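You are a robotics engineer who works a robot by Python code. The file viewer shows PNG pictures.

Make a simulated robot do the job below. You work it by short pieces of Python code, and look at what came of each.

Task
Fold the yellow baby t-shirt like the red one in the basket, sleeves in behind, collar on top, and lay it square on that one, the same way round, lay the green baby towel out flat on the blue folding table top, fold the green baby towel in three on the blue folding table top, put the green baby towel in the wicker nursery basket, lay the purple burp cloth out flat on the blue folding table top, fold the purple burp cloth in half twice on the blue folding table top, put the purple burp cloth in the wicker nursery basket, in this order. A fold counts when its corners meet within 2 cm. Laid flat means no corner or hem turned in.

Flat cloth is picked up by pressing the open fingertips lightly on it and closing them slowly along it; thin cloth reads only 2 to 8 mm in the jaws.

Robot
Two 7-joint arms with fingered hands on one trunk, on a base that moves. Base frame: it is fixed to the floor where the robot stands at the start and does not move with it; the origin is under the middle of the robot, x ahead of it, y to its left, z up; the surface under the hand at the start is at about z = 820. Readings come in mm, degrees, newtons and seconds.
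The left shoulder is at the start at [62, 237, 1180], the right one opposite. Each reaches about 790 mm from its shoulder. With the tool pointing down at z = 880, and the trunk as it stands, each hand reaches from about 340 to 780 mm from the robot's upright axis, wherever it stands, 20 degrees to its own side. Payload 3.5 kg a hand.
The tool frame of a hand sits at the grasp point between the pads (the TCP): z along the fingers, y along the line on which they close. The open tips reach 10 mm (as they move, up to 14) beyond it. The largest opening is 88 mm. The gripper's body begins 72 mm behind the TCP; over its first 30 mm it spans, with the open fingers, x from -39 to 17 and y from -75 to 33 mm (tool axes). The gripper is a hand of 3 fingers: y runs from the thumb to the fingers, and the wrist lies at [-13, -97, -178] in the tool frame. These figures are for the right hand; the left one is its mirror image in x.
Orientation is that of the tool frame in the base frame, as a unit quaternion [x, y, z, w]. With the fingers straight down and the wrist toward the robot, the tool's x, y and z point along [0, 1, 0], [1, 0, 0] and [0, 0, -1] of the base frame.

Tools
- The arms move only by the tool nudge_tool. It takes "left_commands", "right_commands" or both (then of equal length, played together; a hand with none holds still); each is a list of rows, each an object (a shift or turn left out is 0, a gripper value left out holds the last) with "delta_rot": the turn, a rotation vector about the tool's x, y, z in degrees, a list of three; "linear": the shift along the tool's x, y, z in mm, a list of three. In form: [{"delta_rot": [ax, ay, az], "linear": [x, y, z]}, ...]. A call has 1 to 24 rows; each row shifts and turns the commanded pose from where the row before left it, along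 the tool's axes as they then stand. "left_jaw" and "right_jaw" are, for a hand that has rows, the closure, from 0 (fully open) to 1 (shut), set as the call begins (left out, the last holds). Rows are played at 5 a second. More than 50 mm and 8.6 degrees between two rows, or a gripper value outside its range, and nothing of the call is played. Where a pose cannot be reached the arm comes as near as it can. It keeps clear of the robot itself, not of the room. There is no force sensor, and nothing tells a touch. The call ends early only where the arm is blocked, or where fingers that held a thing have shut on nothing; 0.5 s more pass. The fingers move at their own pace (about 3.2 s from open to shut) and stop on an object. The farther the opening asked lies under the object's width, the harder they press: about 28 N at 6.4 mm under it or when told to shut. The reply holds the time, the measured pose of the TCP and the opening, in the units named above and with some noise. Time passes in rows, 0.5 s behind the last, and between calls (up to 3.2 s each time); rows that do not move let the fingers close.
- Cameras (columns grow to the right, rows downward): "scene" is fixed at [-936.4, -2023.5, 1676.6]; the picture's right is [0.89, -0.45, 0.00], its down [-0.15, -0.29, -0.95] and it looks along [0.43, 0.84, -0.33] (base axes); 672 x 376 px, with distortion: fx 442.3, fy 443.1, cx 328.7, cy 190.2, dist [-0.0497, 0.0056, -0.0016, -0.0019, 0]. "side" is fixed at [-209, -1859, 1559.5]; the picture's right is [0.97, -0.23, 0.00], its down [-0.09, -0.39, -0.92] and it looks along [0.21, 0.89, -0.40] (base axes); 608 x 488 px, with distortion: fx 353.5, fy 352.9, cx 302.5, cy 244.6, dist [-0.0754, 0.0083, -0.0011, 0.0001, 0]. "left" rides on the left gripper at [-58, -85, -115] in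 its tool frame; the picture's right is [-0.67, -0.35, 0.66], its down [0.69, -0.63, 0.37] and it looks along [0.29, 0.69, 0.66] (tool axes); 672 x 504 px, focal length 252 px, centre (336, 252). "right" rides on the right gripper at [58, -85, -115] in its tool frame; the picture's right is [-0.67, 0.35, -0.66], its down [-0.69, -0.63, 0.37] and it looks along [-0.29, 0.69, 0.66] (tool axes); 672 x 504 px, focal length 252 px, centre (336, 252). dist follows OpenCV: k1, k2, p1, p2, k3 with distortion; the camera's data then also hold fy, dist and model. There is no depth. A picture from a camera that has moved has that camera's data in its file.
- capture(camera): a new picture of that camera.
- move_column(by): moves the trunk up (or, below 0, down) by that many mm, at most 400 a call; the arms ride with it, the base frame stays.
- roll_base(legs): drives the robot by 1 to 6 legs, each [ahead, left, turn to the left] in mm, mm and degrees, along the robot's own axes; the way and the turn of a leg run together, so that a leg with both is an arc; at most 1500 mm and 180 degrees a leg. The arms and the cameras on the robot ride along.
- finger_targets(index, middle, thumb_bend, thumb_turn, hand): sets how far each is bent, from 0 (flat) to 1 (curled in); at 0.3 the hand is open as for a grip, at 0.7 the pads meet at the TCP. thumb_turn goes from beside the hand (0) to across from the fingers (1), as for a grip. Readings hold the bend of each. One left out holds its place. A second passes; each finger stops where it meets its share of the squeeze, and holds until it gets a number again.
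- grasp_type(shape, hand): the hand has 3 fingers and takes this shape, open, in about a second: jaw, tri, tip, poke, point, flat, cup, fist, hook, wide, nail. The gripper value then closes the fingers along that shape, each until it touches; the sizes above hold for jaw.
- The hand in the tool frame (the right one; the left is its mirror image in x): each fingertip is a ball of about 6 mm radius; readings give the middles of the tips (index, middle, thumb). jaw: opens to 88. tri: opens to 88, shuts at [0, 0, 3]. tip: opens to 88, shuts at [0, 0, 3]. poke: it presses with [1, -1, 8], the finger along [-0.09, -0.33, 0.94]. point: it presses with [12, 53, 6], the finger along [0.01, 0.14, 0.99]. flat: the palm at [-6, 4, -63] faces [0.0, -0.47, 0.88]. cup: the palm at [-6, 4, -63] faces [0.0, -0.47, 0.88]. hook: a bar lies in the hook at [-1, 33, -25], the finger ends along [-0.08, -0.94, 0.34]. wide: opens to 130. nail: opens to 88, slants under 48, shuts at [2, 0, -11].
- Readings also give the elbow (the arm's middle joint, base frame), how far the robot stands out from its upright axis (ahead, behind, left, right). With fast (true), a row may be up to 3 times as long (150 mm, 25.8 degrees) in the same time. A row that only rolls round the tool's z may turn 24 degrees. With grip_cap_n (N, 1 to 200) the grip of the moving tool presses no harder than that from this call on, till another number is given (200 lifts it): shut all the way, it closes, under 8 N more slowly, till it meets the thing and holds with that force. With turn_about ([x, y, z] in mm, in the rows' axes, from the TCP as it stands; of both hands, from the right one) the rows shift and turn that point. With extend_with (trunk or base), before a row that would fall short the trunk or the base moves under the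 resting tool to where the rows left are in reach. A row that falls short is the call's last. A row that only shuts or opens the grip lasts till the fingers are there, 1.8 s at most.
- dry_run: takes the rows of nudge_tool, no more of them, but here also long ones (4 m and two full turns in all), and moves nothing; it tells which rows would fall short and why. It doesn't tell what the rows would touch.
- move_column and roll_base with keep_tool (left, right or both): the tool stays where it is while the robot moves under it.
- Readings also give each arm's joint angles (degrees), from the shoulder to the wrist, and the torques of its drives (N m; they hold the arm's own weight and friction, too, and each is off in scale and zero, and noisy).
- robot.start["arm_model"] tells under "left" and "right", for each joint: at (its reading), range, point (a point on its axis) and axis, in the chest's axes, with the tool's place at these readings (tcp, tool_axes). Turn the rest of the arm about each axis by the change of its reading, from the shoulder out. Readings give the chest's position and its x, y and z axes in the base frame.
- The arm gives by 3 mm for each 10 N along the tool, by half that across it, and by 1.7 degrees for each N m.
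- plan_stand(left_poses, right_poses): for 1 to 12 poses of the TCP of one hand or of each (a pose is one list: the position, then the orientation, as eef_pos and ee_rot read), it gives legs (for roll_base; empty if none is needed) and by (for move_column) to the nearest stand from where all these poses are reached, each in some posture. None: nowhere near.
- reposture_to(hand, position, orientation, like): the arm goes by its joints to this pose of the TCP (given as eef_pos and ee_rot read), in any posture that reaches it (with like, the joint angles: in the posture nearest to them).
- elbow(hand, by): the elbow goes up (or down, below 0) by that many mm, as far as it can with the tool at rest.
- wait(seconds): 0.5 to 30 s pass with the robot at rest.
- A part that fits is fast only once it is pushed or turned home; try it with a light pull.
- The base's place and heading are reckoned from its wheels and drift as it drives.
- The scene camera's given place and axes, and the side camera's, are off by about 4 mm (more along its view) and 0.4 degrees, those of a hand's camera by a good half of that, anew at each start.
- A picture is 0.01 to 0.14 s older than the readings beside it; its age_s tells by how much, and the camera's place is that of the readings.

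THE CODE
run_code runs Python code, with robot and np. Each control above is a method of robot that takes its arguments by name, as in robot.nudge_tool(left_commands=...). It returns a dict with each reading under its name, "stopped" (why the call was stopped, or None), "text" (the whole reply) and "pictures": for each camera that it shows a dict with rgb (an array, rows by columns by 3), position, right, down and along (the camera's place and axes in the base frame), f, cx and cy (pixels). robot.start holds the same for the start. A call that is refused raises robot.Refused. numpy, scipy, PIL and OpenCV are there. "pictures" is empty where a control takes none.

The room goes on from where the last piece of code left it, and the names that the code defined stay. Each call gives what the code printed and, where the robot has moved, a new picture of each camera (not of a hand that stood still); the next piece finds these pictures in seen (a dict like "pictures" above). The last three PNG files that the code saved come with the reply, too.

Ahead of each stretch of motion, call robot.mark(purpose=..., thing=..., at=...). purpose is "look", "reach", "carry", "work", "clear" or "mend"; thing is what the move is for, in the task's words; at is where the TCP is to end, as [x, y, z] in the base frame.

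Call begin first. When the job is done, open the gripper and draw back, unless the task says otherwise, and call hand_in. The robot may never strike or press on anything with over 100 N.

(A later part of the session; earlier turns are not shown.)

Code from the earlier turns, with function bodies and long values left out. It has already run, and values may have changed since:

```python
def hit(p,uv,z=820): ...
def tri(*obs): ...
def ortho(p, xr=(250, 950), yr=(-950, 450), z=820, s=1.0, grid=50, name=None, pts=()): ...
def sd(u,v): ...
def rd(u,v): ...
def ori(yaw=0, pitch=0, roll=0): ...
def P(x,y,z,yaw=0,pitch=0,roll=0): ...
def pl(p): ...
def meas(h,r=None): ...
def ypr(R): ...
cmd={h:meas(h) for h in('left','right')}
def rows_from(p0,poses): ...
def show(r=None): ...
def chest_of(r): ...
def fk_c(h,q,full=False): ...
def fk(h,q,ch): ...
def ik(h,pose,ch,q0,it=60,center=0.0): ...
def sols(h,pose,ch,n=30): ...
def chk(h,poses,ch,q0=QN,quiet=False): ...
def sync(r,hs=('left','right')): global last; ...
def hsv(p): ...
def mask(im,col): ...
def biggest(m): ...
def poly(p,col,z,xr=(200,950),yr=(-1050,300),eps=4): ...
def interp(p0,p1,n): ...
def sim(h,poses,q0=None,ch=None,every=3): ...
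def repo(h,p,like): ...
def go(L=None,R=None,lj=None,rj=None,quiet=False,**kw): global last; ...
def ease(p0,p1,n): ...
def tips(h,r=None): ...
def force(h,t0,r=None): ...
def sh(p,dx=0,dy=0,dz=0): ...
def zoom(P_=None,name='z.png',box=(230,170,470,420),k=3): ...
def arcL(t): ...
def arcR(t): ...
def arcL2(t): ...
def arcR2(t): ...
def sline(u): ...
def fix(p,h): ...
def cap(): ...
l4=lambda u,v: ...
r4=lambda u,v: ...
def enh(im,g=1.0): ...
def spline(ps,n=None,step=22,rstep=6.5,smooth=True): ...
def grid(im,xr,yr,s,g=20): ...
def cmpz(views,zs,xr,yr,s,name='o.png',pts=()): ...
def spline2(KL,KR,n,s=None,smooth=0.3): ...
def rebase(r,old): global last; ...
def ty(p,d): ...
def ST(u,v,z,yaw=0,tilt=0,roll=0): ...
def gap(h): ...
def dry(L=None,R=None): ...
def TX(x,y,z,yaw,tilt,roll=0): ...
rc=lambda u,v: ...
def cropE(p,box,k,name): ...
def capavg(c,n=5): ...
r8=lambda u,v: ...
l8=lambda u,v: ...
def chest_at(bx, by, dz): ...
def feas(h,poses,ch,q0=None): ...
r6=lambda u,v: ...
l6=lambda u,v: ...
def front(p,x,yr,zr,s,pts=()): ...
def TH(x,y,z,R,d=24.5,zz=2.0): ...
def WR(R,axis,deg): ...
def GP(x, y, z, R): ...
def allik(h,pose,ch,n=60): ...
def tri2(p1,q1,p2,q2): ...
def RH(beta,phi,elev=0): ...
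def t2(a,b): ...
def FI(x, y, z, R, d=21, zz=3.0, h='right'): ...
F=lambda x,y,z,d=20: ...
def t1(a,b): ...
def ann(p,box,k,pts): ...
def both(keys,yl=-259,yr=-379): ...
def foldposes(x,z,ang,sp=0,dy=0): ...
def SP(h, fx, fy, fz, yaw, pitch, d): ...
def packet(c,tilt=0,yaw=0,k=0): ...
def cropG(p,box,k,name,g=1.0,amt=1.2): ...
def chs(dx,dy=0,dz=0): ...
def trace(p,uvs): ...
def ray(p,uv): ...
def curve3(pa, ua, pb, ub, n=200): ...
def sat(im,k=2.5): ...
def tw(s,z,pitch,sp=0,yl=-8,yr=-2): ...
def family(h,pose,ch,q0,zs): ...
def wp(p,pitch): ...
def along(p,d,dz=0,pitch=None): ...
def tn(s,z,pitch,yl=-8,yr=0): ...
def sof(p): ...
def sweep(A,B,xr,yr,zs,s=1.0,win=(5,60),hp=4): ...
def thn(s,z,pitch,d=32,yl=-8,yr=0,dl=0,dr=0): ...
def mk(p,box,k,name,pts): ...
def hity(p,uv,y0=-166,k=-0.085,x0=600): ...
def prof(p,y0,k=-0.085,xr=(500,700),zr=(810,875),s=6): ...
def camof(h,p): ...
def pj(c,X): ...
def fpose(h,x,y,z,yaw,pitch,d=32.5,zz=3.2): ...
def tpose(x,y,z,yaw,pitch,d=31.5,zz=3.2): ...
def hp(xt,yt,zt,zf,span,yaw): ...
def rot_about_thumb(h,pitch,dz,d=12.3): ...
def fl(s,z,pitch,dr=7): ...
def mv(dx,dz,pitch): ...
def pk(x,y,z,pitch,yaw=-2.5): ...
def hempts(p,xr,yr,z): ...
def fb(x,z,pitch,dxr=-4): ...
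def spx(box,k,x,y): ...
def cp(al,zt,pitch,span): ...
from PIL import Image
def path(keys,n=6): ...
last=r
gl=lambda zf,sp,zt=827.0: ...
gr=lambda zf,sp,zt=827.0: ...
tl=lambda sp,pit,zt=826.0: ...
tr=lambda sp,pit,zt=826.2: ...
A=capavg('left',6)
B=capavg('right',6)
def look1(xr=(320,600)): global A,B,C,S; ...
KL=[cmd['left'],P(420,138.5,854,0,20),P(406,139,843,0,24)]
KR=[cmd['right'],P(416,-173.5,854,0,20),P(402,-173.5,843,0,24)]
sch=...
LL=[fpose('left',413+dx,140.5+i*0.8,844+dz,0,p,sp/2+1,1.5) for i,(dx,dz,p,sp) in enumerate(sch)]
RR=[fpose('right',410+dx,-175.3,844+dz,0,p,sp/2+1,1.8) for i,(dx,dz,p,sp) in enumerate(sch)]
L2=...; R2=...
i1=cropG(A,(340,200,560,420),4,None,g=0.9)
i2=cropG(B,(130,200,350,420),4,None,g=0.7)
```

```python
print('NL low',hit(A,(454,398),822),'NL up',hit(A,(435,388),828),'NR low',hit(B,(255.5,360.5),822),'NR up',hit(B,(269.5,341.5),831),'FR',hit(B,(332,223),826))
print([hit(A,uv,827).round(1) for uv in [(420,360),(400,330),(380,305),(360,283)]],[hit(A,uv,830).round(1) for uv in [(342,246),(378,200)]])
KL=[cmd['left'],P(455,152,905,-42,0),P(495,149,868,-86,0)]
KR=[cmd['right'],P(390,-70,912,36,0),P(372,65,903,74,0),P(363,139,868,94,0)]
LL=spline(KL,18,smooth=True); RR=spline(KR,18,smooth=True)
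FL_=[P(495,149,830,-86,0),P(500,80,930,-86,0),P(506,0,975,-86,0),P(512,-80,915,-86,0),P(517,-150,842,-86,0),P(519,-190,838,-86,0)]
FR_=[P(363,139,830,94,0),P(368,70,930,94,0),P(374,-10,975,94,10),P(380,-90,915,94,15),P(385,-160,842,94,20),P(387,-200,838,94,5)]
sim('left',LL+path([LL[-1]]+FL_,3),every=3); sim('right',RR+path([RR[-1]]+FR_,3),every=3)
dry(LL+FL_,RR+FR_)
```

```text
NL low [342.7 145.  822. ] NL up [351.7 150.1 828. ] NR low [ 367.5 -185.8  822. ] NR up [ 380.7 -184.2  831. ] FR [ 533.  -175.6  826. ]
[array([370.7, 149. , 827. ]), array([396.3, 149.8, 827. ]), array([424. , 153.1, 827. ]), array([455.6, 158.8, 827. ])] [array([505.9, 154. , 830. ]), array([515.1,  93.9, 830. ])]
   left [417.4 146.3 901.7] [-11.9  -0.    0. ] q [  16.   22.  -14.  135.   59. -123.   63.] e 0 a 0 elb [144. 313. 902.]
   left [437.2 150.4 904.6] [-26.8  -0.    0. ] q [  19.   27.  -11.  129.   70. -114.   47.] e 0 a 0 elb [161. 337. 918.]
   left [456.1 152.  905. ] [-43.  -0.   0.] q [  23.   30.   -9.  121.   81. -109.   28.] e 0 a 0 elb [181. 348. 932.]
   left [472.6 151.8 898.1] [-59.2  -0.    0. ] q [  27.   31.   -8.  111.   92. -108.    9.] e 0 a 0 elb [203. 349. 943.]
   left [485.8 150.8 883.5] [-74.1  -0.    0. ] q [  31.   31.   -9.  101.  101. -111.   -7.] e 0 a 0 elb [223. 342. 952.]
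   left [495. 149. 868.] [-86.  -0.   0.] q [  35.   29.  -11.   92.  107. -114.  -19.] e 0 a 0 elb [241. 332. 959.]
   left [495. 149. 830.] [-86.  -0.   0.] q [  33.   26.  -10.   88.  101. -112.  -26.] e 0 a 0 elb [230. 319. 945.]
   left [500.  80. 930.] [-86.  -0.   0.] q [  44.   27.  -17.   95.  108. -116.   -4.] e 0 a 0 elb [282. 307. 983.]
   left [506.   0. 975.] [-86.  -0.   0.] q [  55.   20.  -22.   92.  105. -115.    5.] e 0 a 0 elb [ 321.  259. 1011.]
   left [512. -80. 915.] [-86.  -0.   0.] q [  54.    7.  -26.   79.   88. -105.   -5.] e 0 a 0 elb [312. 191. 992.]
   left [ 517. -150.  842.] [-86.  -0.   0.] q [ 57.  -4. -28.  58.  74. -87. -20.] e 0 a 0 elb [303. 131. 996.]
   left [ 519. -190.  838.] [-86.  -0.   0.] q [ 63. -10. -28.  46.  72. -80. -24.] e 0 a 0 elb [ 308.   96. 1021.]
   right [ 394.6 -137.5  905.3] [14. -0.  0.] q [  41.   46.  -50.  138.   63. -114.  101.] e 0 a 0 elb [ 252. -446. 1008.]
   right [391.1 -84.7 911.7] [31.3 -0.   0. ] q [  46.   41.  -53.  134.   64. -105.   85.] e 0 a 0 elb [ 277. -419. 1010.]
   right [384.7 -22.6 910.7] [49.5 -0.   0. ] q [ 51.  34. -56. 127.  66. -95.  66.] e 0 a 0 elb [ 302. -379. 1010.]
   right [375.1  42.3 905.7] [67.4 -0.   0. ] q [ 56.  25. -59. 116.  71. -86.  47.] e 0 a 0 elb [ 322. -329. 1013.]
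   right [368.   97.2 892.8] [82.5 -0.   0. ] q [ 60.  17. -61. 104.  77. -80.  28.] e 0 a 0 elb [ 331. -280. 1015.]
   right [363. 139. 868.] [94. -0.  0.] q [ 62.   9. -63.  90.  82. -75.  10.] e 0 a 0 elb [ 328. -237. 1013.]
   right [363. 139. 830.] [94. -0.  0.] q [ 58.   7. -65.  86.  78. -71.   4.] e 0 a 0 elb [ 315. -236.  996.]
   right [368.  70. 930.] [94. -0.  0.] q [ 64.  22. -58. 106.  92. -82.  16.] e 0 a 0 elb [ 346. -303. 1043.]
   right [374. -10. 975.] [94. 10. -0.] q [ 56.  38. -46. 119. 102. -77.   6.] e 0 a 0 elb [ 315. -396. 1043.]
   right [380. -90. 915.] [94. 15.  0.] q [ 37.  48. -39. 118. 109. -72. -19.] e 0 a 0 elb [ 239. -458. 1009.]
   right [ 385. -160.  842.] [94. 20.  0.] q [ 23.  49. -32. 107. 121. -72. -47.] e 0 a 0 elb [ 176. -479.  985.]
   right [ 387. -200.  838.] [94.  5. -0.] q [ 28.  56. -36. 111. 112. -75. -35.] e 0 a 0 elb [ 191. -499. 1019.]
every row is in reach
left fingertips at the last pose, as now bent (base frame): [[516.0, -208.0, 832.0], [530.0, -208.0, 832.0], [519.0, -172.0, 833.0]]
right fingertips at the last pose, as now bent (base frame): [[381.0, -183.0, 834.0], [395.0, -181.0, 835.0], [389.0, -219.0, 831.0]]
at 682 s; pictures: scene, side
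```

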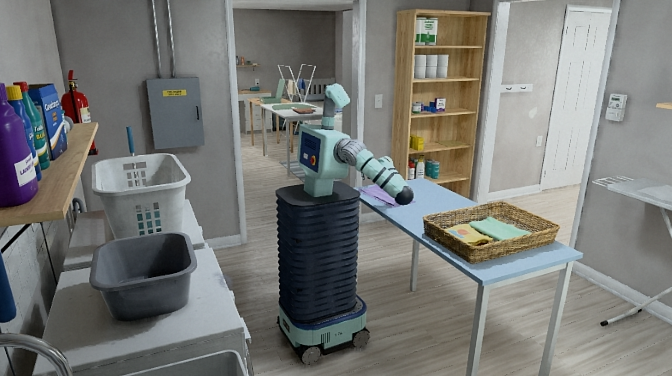

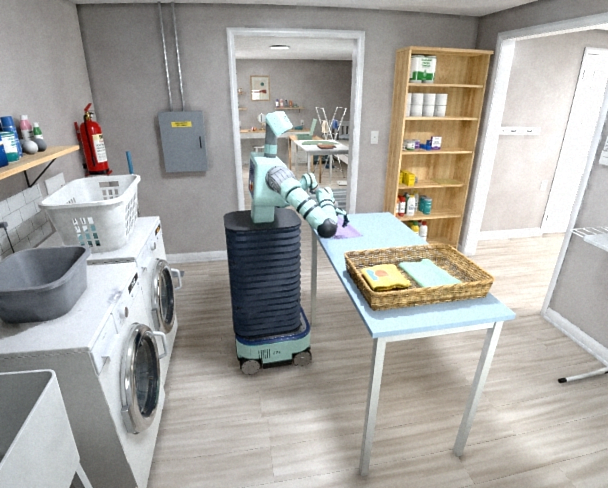

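```python
robot.mark(purpose='reach',thing='purple burp cloth: the two corners of its left end',at=[364,139,829])
KL=[cmd['left'],P(455,152,903,-42,0),P(493,146,866,-86,0)]
KR=[cmd['right'],P(390,-70,910,36,0),P(372,65,901,74,0),P(364,138,866,94,0)]
LL=spline(KL,17,smooth=True); RR=spline(KR,17,smooth=True)
go(LL,RR,lj=0.68,rj=0.68)
A=capavg('left',8); B=capavg('right',8)
print(tips('left').round(1),tips('right').round(1),A['position'],B['position'])
xr=(320,550);yr=(60,200)
o1=grid(ortho(A,xr,yr,826,4.5,0),xr,yr,4.5,10); o2=grid(ortho(B,xr,yr,826,4.5,0),xr,yr,4.5,10)
Image.fromarray(np.hstack([o1,o2])).save('/tmp/o.png')
```

```text
t 686.5 stopped None base [17.9, -29.8, 0.3] chest [24.7, -30.7, 1178.6]
  left [493.9 146.3 863.5] [-85.9  -0.    0. ] err [ 0.9  0.3 -2.5] w 26.2 q [  34.   31.  -13.   93.  106. -112.  -19.] elb [238.0, 337.0, 961.1]
  right [363.3 138.5 865.2] [93.9  0.3 -0.1] err [-0.7  0.5 -0.8] w 28.5 q [ 62.   9. -64.  91.  81. -74.  10.] elb [330.0, -241.0, 1015.0]
[[490.2 125.6 859.6]
 [504.4 127.2 859.7]
 [492.5 166.8 860.3]] [[357.1 158.  863. ]
 [371.2 159.1 862.1]
 [364.1 117.6 861.7]] [432.2 227.2 979.2] [310.7  49.1 979.2]
at 687 s; pictures: scene, right, left, side, o.png
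```

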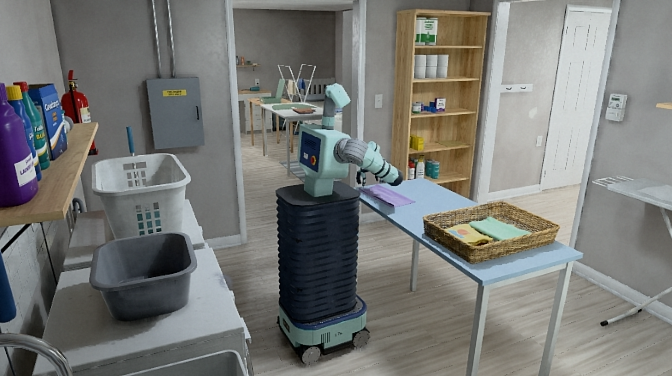

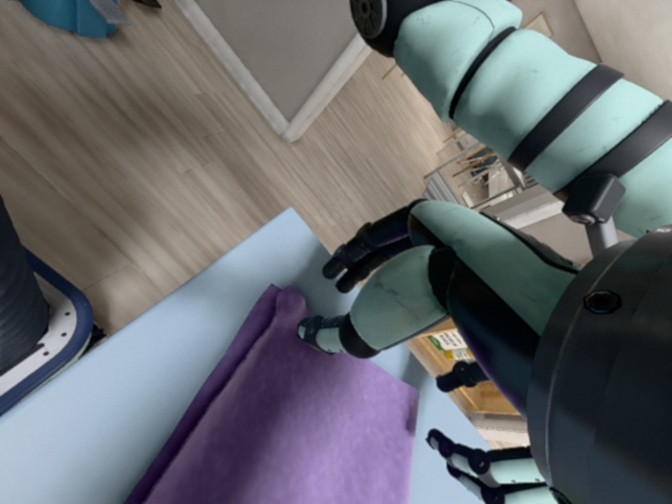

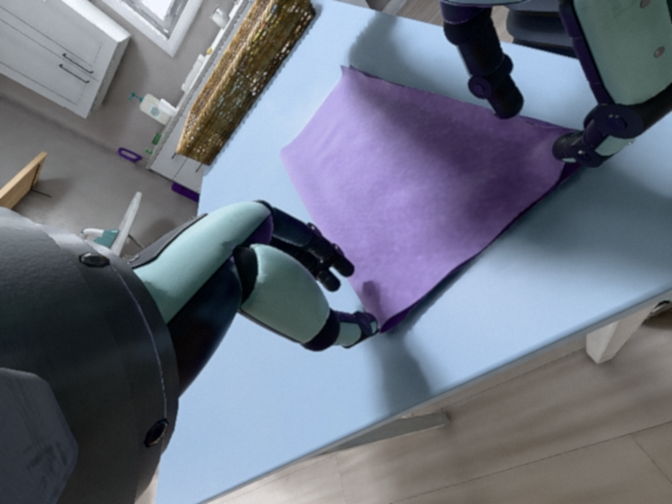

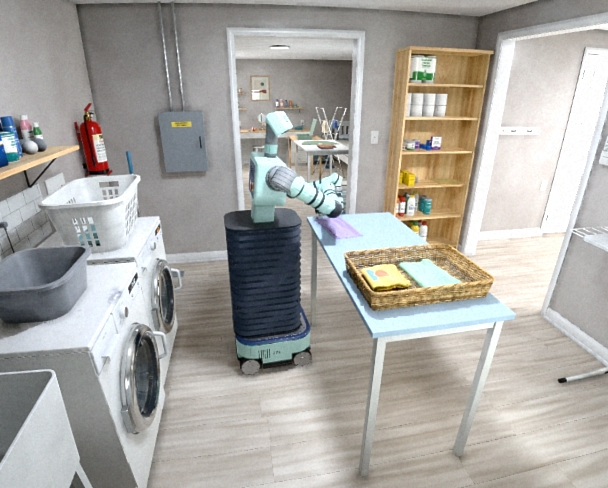

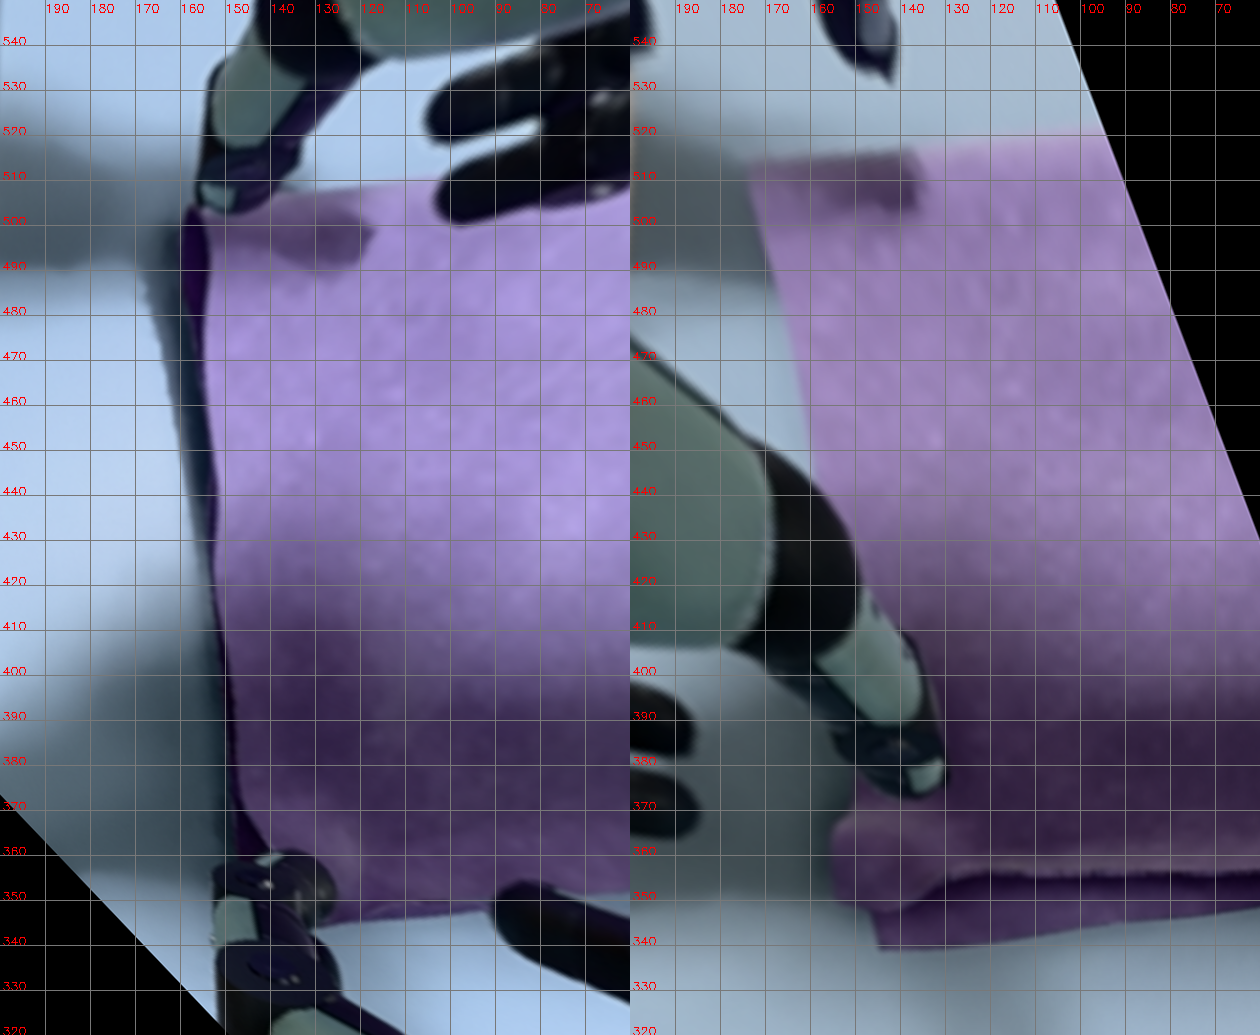

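```python
A=capavg('left',14); B=capavg('right',14)
i1=cropG(B,(240,260,330,350),9,None,g=0.55); i2=cropG(A,(520,110,610,200),9,None,g=0.55)
Image.fromarray(np.hstack([i1,i2])).save('/tmp/a.png')
i1=cropG(B,(350,340,450,440),8,None,g=0.7); i2=cropG(A,(350,260,450,360),8,None,g=0.6)
Image.fromarray(np.hstack([i1,i2])).save('/tmp/b.png')
```

```text
at 687 s; pictures: a.png, b.png
```

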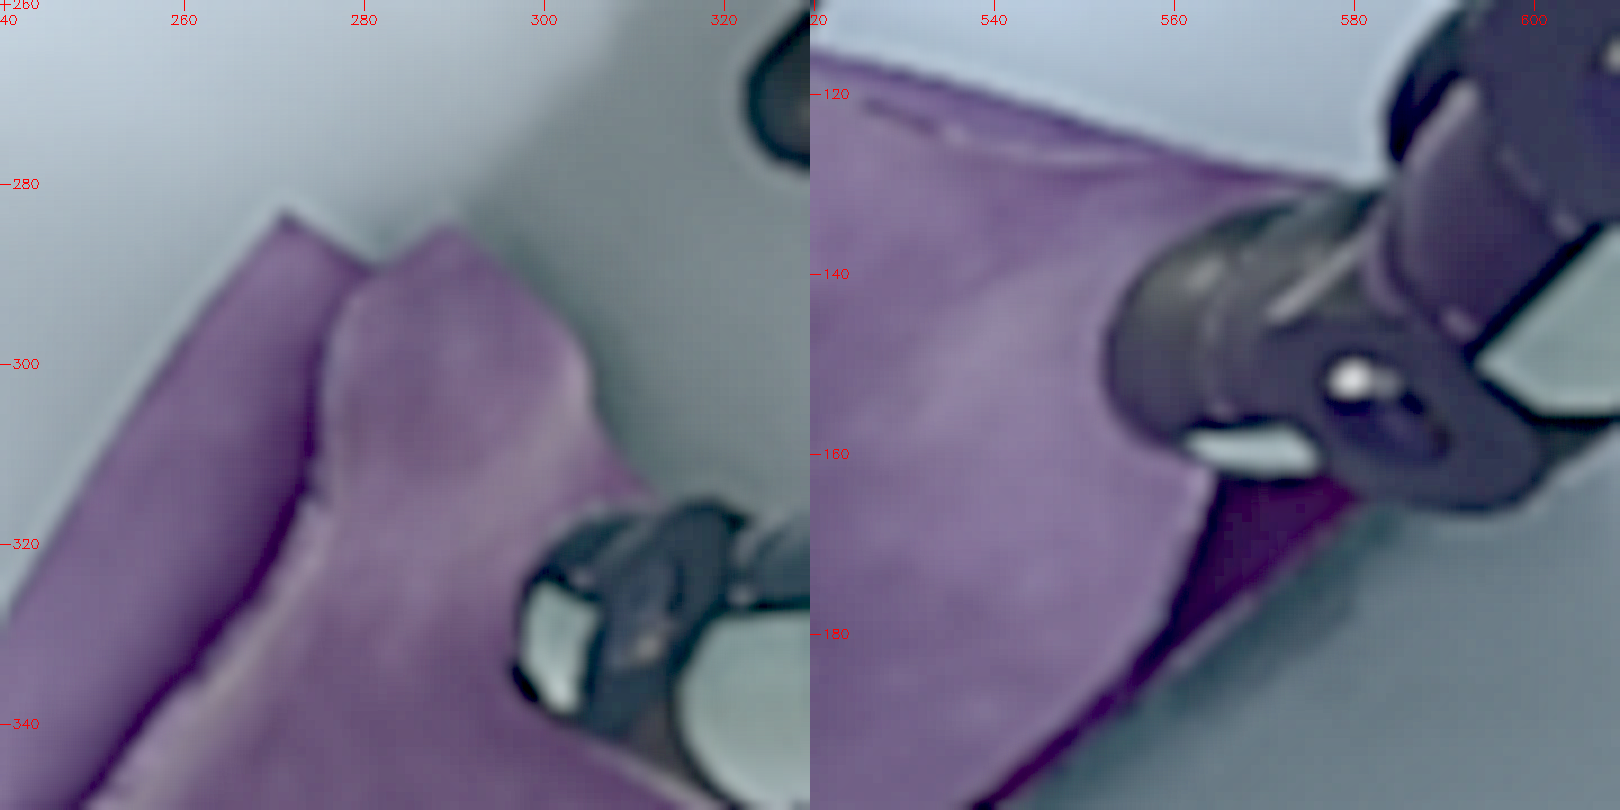

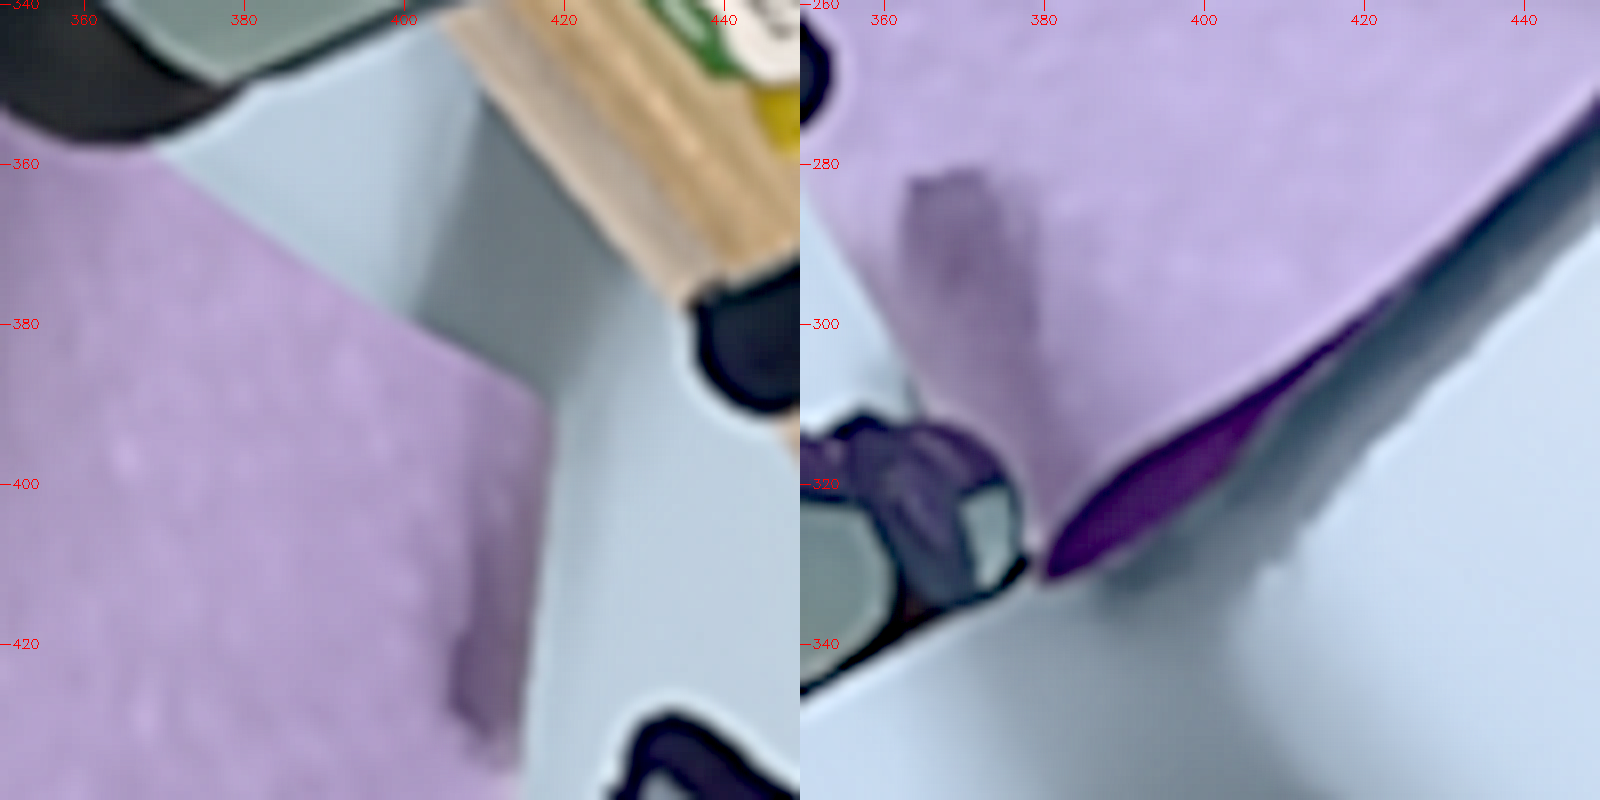

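```python
print('crease end',tri((A,(380,332)),(B,(417,389))))
eL=meas('left',last)[0]-cmd['left'][0]; eR=meas('right',last)[0]-cmd['right'][0]; print(eL,eR)
def fl2(sp,pit,zf=828.8):
    p,R=fpose('left',492,127,zf,-86,pit,sp/2,3.0); return (p-np.array([eL[0],eL[1],-1.8]),R)
def tr2(sp,pit,zt=828.6):
    p,R=tpose(365,115.5,zt,94,pit,sp/2,2.6); return (p-np.array([eR[0],eR[1],-0.8]),R)
La=spline([cmd['left'],fl2(41,3,842),fl2(41,4,829.5)],6);Ra=spline([cmd['right'],tr2(41,-2,842),tr2(41,-3.5,829.3)],6)
go(La,Ra)
print(tips('left').round(1),tips('right').round(1))
A=capavg('left',6); B=capavg('right',6)
i1=cropG(A,(300,230,440,370),6,None,g=0.7); i2=cropG(B,(250,230,390,370),6,None,g=0.6)
Image.fromarray(np.hstack([i1,i2])).save('/tmp/a.png')
```

```text
crease end (array([496.8, 164.2, 837.9]), [1.5, 1.5])
[ 0.9  0.3 -2.5] [-0.7  0.5 -0.8]
t 688.2 stopped None base [17.9, -29.8, 0.3] chest [24.2, -30.6, 1178.6]
  left [488.4 147.3 831.4] [-86.    3.9  -0.1] err [ 0.7  0.1 -1.5] w 26.5 q [  30.   27.  -10.   90.  104. -109.  -27.] elb [220.0, 326.0, 942.0]
  right [363.7 136.1 831.3] [94.  -3.4  0.1] err [-0.6  0.5 -0.1] w 28.5 q [ 61.   7. -67.  86.  80. -73.   8.] elb [324.0, -232.0, 1008.0]
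[[484.6 126.4 828.9]
 [498.9 128.  828.9]
 [488.1 167.8 827.7]] [[357.4 155.4 827.8]
 [371.6 156.5 826.9]
 [364.6 115.  829.2]]
at 688 s; pictures: scene, right, left, side, a.png
```

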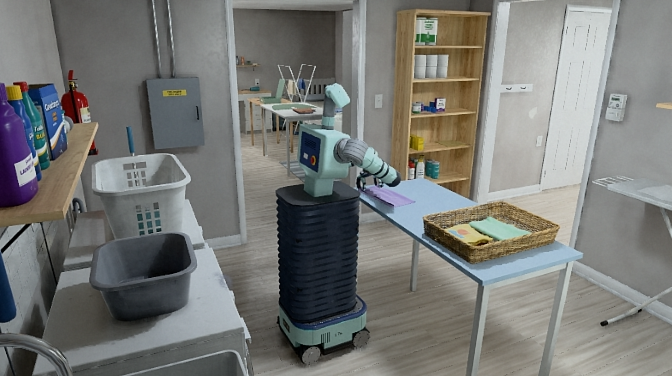

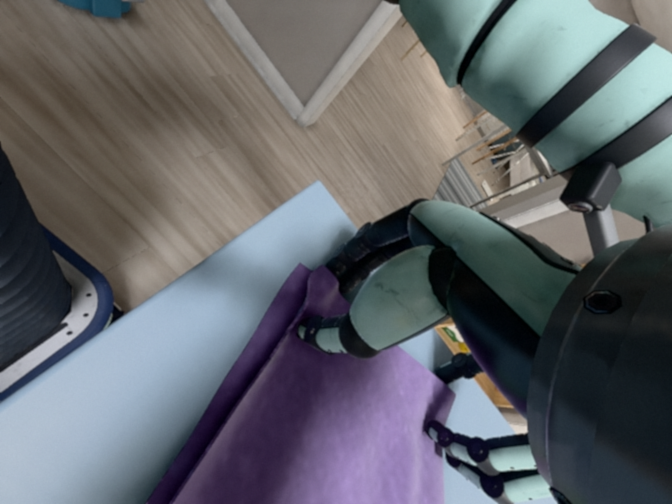

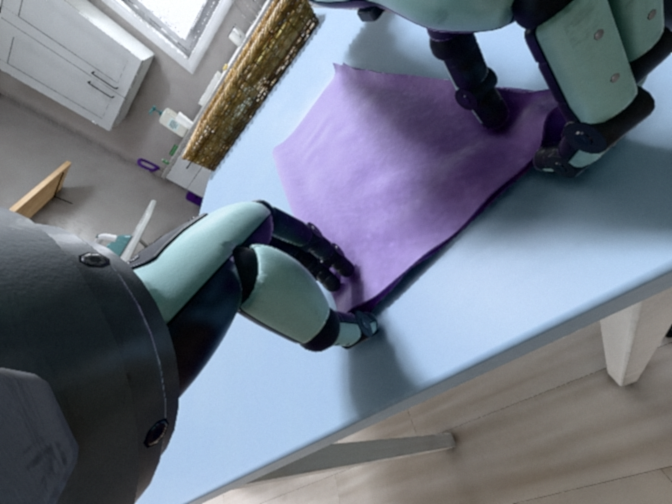

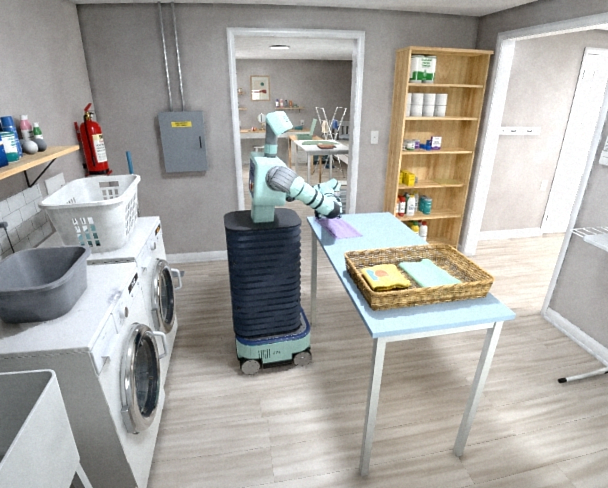

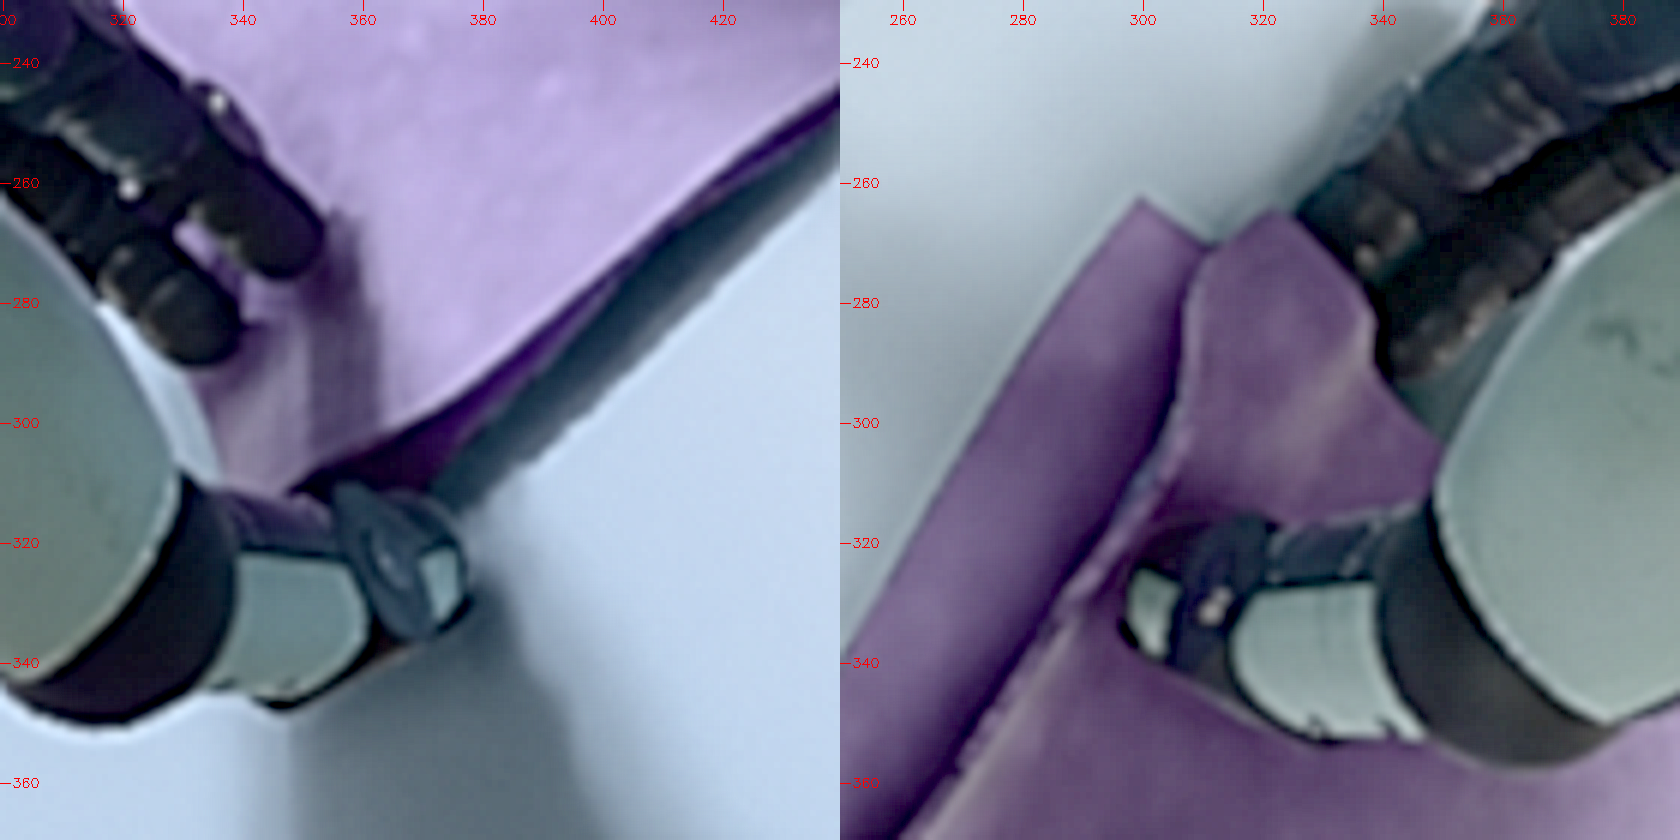

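```python
go([fl2(41,6,828.8),fl2(41,7,828.5)],[tr2(41,-4.8,828.6),tr2(41,-5.3,828.3)],quiet=True)
print(tips('left').round(1),tips('right').round(1))
sp=[37,32,27,22,17,14,13,13]
go([fl2(s,p,z) for s,p,z in zip(sp,[7.6,8.8,10,10,8,5,3,3],[828.5]*4+[828.8,829.2,829.5,829.5])],[tr2(s,p,z) for s,p,z in zip(sp,[-5.8,-6.6,-7.6,-7,-5,-2,0,0],[828.3]*4+[828.6,829,829.4,829.4])],lj=1,rj=1,grip_cap_n=14,quiet=True)
print(gap('left'),gap('right'),tips('left').round(1),tips('right').round(1))
robot.mark(purpose='work',thing='purple burp cloth: second fold, left end to right end',at=[388,-160,840])
L2=sh(cmd['left'],dx=0.8,dy=-12,dz=40);R2=sh(cmd['right'],dx=0.8,dy=-12,dz=40)
go(interp(cmd['left'],L2,4),interp(cmd['right'],R2,4))
print(gap('left'),gap('right'),last['left_fingertips'],last['right_fingertips'])
A=capavg('left',8); B=capavg('right',8)
i1=cropG(A,(300,230,460,390),5,None,g=0.7); i2=cropG(B,(230,230,390,390),5,None,g=0.6)
Image.fromarray(np.hstack([i1,i2])).save('/tmp/a.png')
Image.fromarray(A['rgb']).resize((1344,1008)).save('/tmp/a2.png')
Image.fromarray(B['rgb']).resize((1344,1008)).save('/tmp/b2.png')
```

```text
[[485.2 126.6 831.1]
 [499.4 128.2 831.2]
 [486.9 168.2 827.2]] [[356.9 156.  827.4]
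 [371.  156.9 826.5]
 [363.9 115.6 829.8]]
5.8 6.9 [[483.4 133.5 829.2]
 [495.9 137.1 828.9]
 [487.8 141.  828.5]] [[361.2 120.5 830.6]
 [373.1 125.4 827.7]
 [367.9 116.1 829.9]]
t 692.3 stopped None base [17.9, -29.8, 0.3] chest [24.8, -30.8, 1178.3]
  left [489.7 121.2 871.3] [-85.9   3.1   0.1] err [ 0.3  0.  -2.7] w 0.0 q [  34.   28.  -12.   95.  106. -111.  -18.] elb [238.0, 326.0, 954.0]
  right [365.5 109.3 871.9] [94.2  0.2  0.1] err [-0.5 -0.2 -0.9] w 0.0 q [ 61.  14. -63.  97.  83. -75.  11.] elb [332.0, -269.0, 1015.0]
5.5 6.9 [[-5.3, 0.3, 2.5], [6.6, -5.2, 1.1], [-3.3, -7.9, 3.2]] [[4.1, -0.6, 2.9], [-8.1, 3.4, 5.8], [-2.2, -5.5, 3.6]]
at 692 s; pictures: scene, right, left, side, a.png, a2.png, b2.png
```

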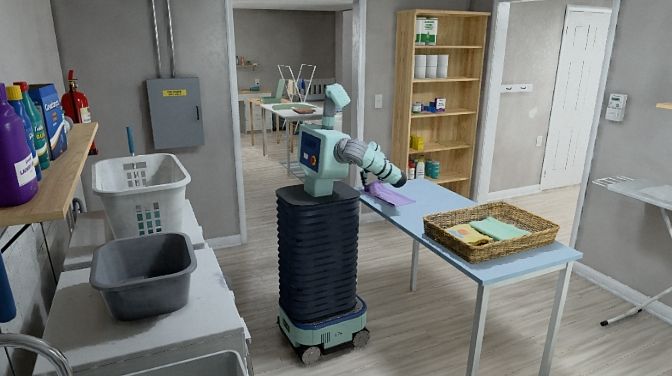

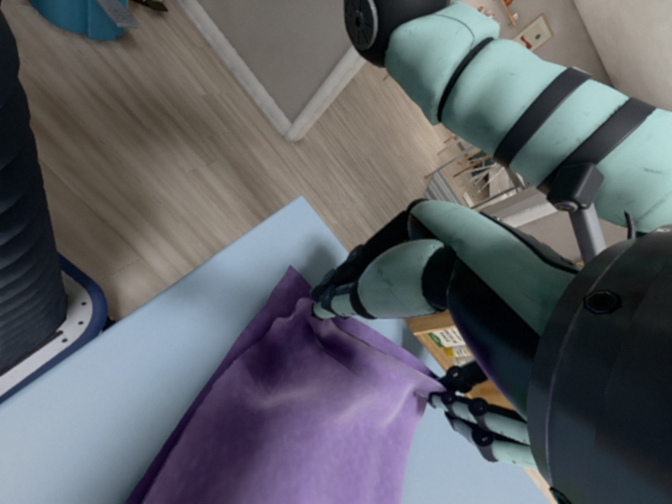

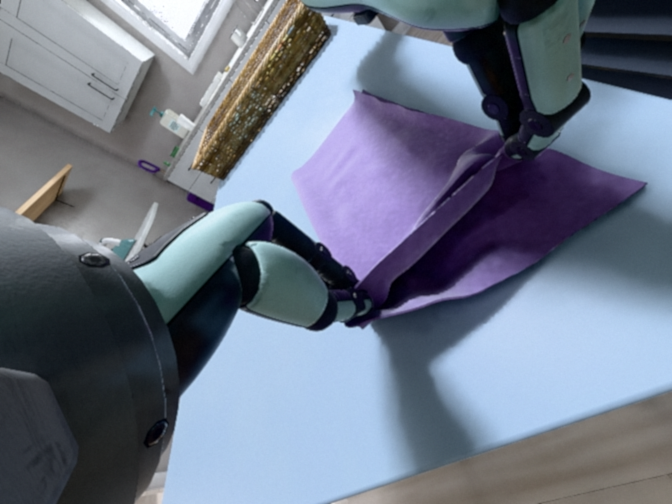

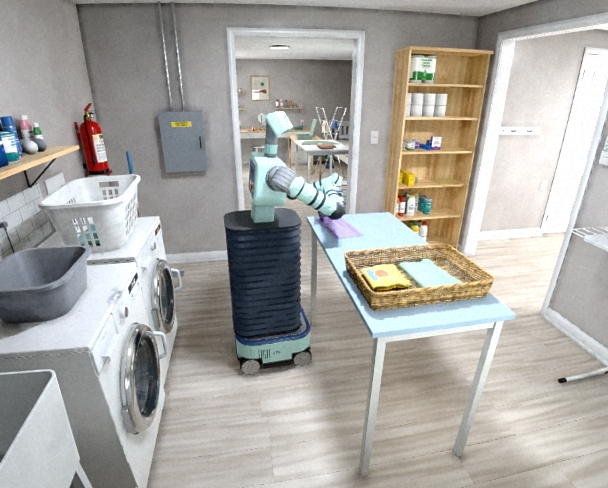

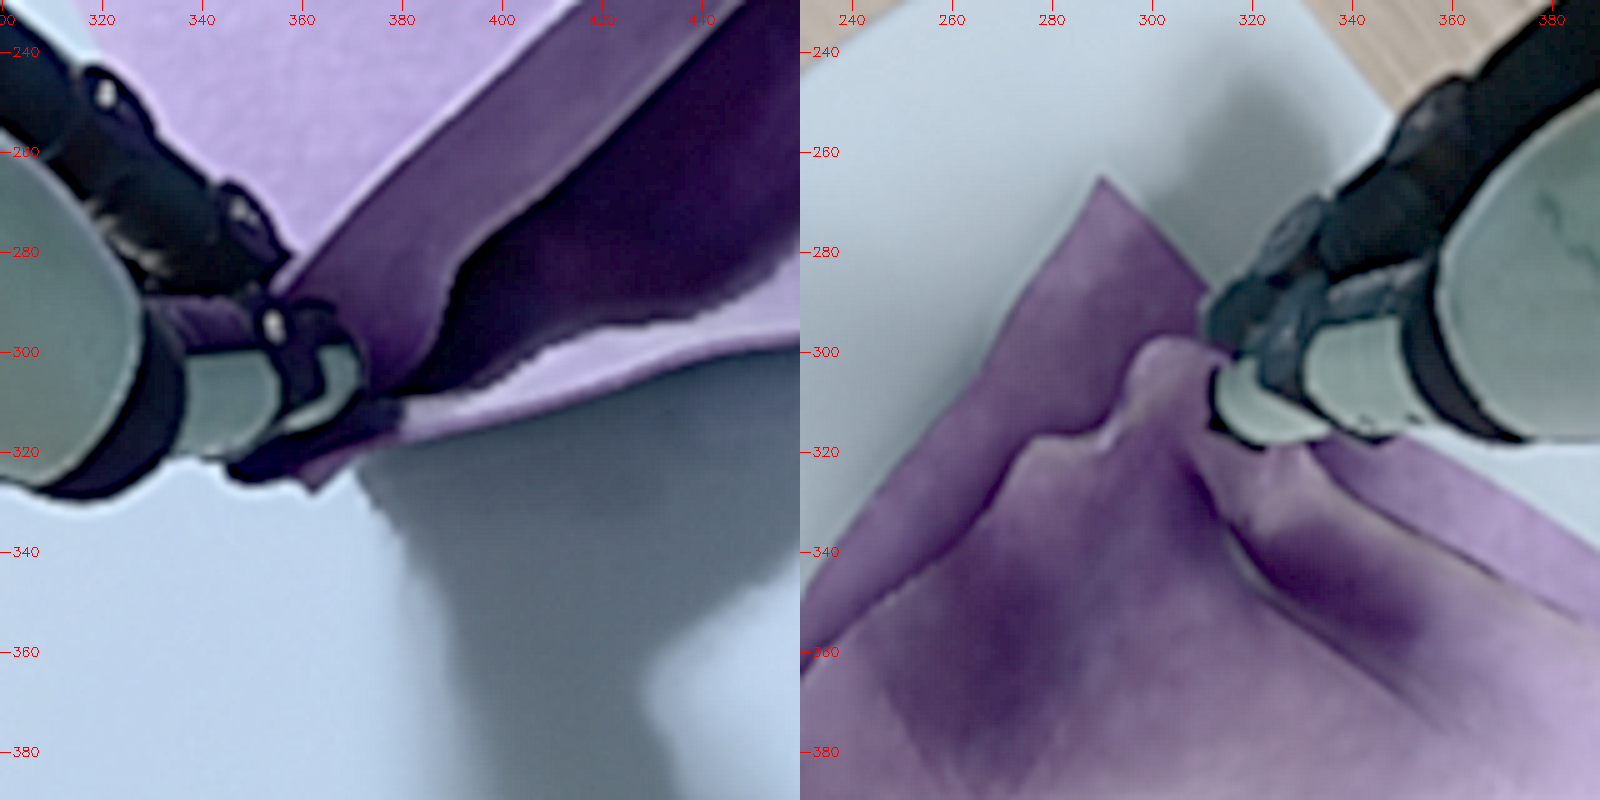

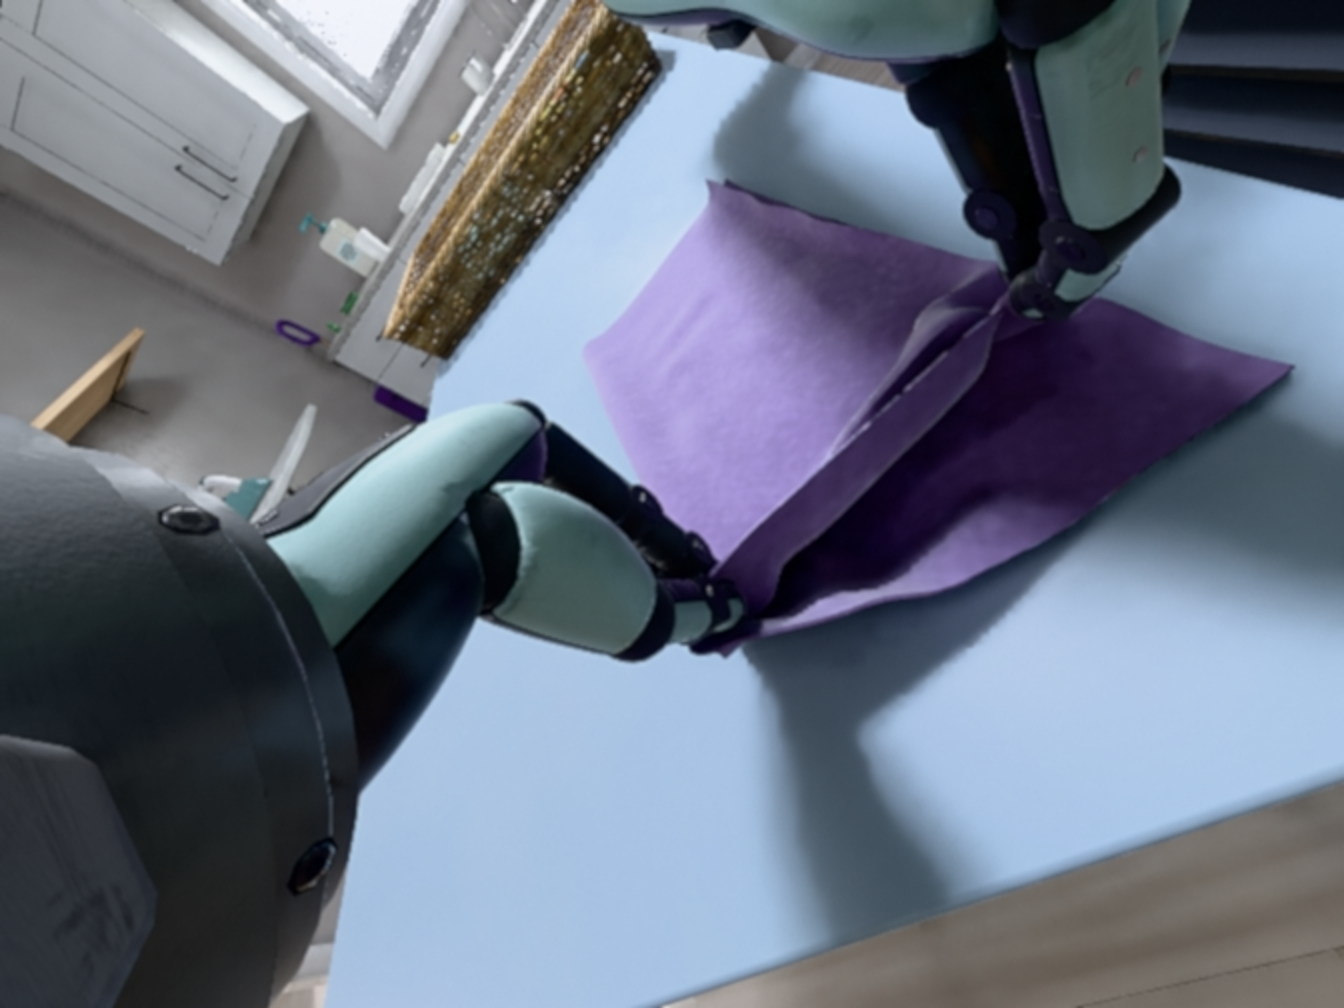

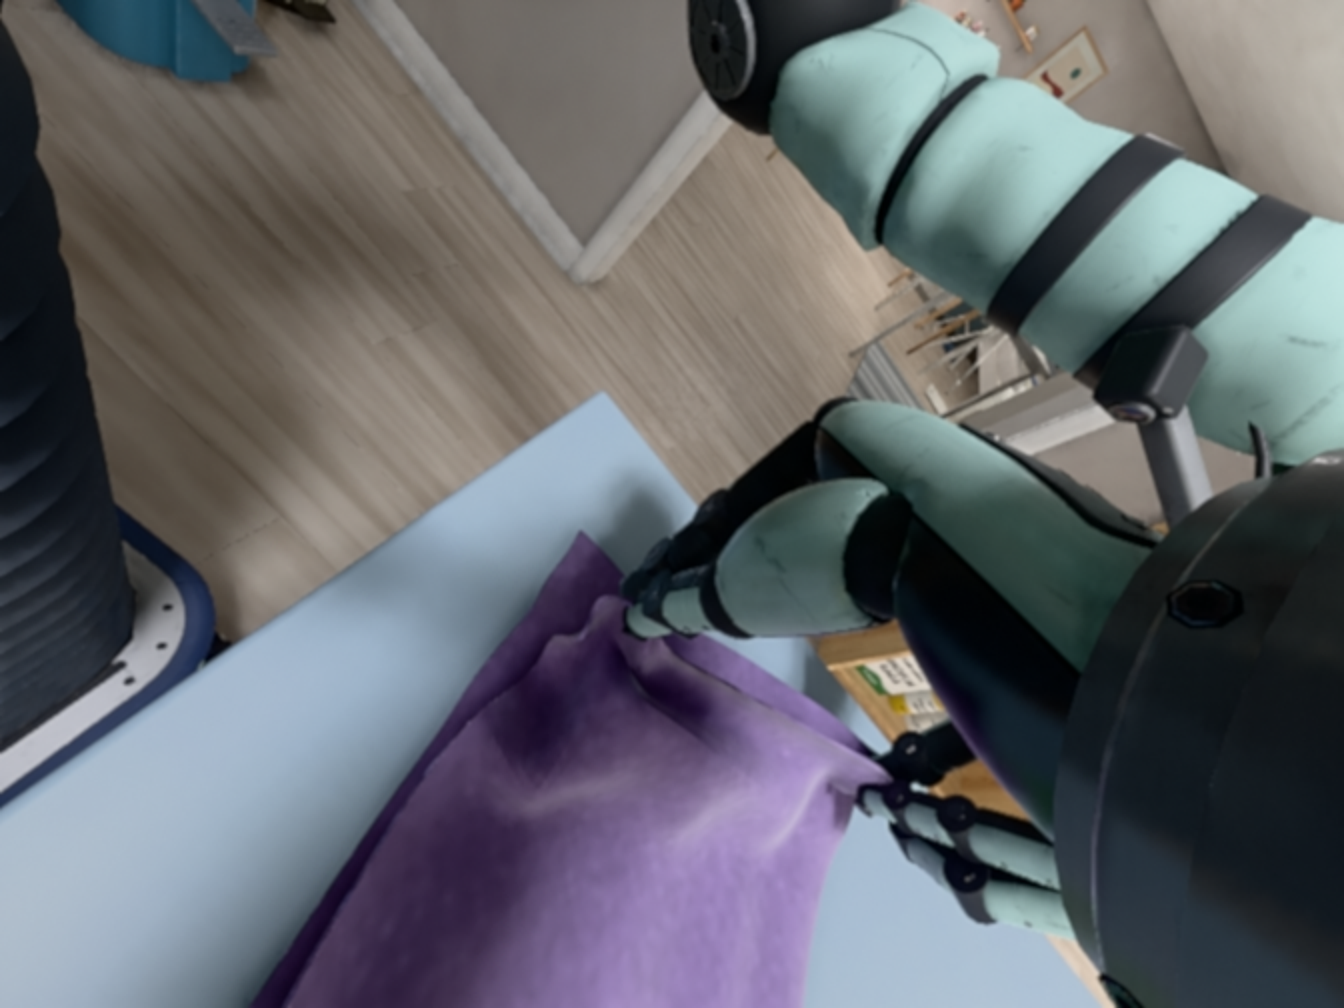

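```python
print('lower corner',tri((A,(646,183.5)),(B,(290,265))), hit(A,(646,183.5),822),hit(B,(290,265),822))
print('right corners',hit(A,(355,90.5),831),hit(A,(362,90),822),hit(A,(292,175),826))
xr=(320,560);yr=(20,200)
o1=grid(ortho(A,xr,yr,822,4,0),xr,yr,4,10); o2=grid(ortho(B,xr,yr,822,4,0),xr,yr,4,10)
Image.fromarray(np.hstack([o1,o2])).save('/tmp/o.png')
cropG(A,(400,100,660,300),6,'/tmp/a.png',g=0.6)
cropG(B,(370,320,490,440),8,'/tmp/b.png',g=0.7)
print(tips('left').round(1),tips('right').round(1))
```

```text
lower corner (array([345.7, 143.2, 824.5]), [1.4, 1.4]) [345.8 141.6 822. ] [345.1 146.1 822. ]
right corners [ 382.  -193.4  831. ] [ 373.8 -197.6  822. ] [ 534.8 -181.9  826. ]
[[484.5 120.4 868.8]
 [495.9 126.8 869.9]
 [485.9 128.7 867.7]] [[361.4 108.4 869. ]
 [373.3 113.3 866.1]
 [368.1 104.  868.3]]
at 692 s; pictures: o.png, a.png, b.png
```

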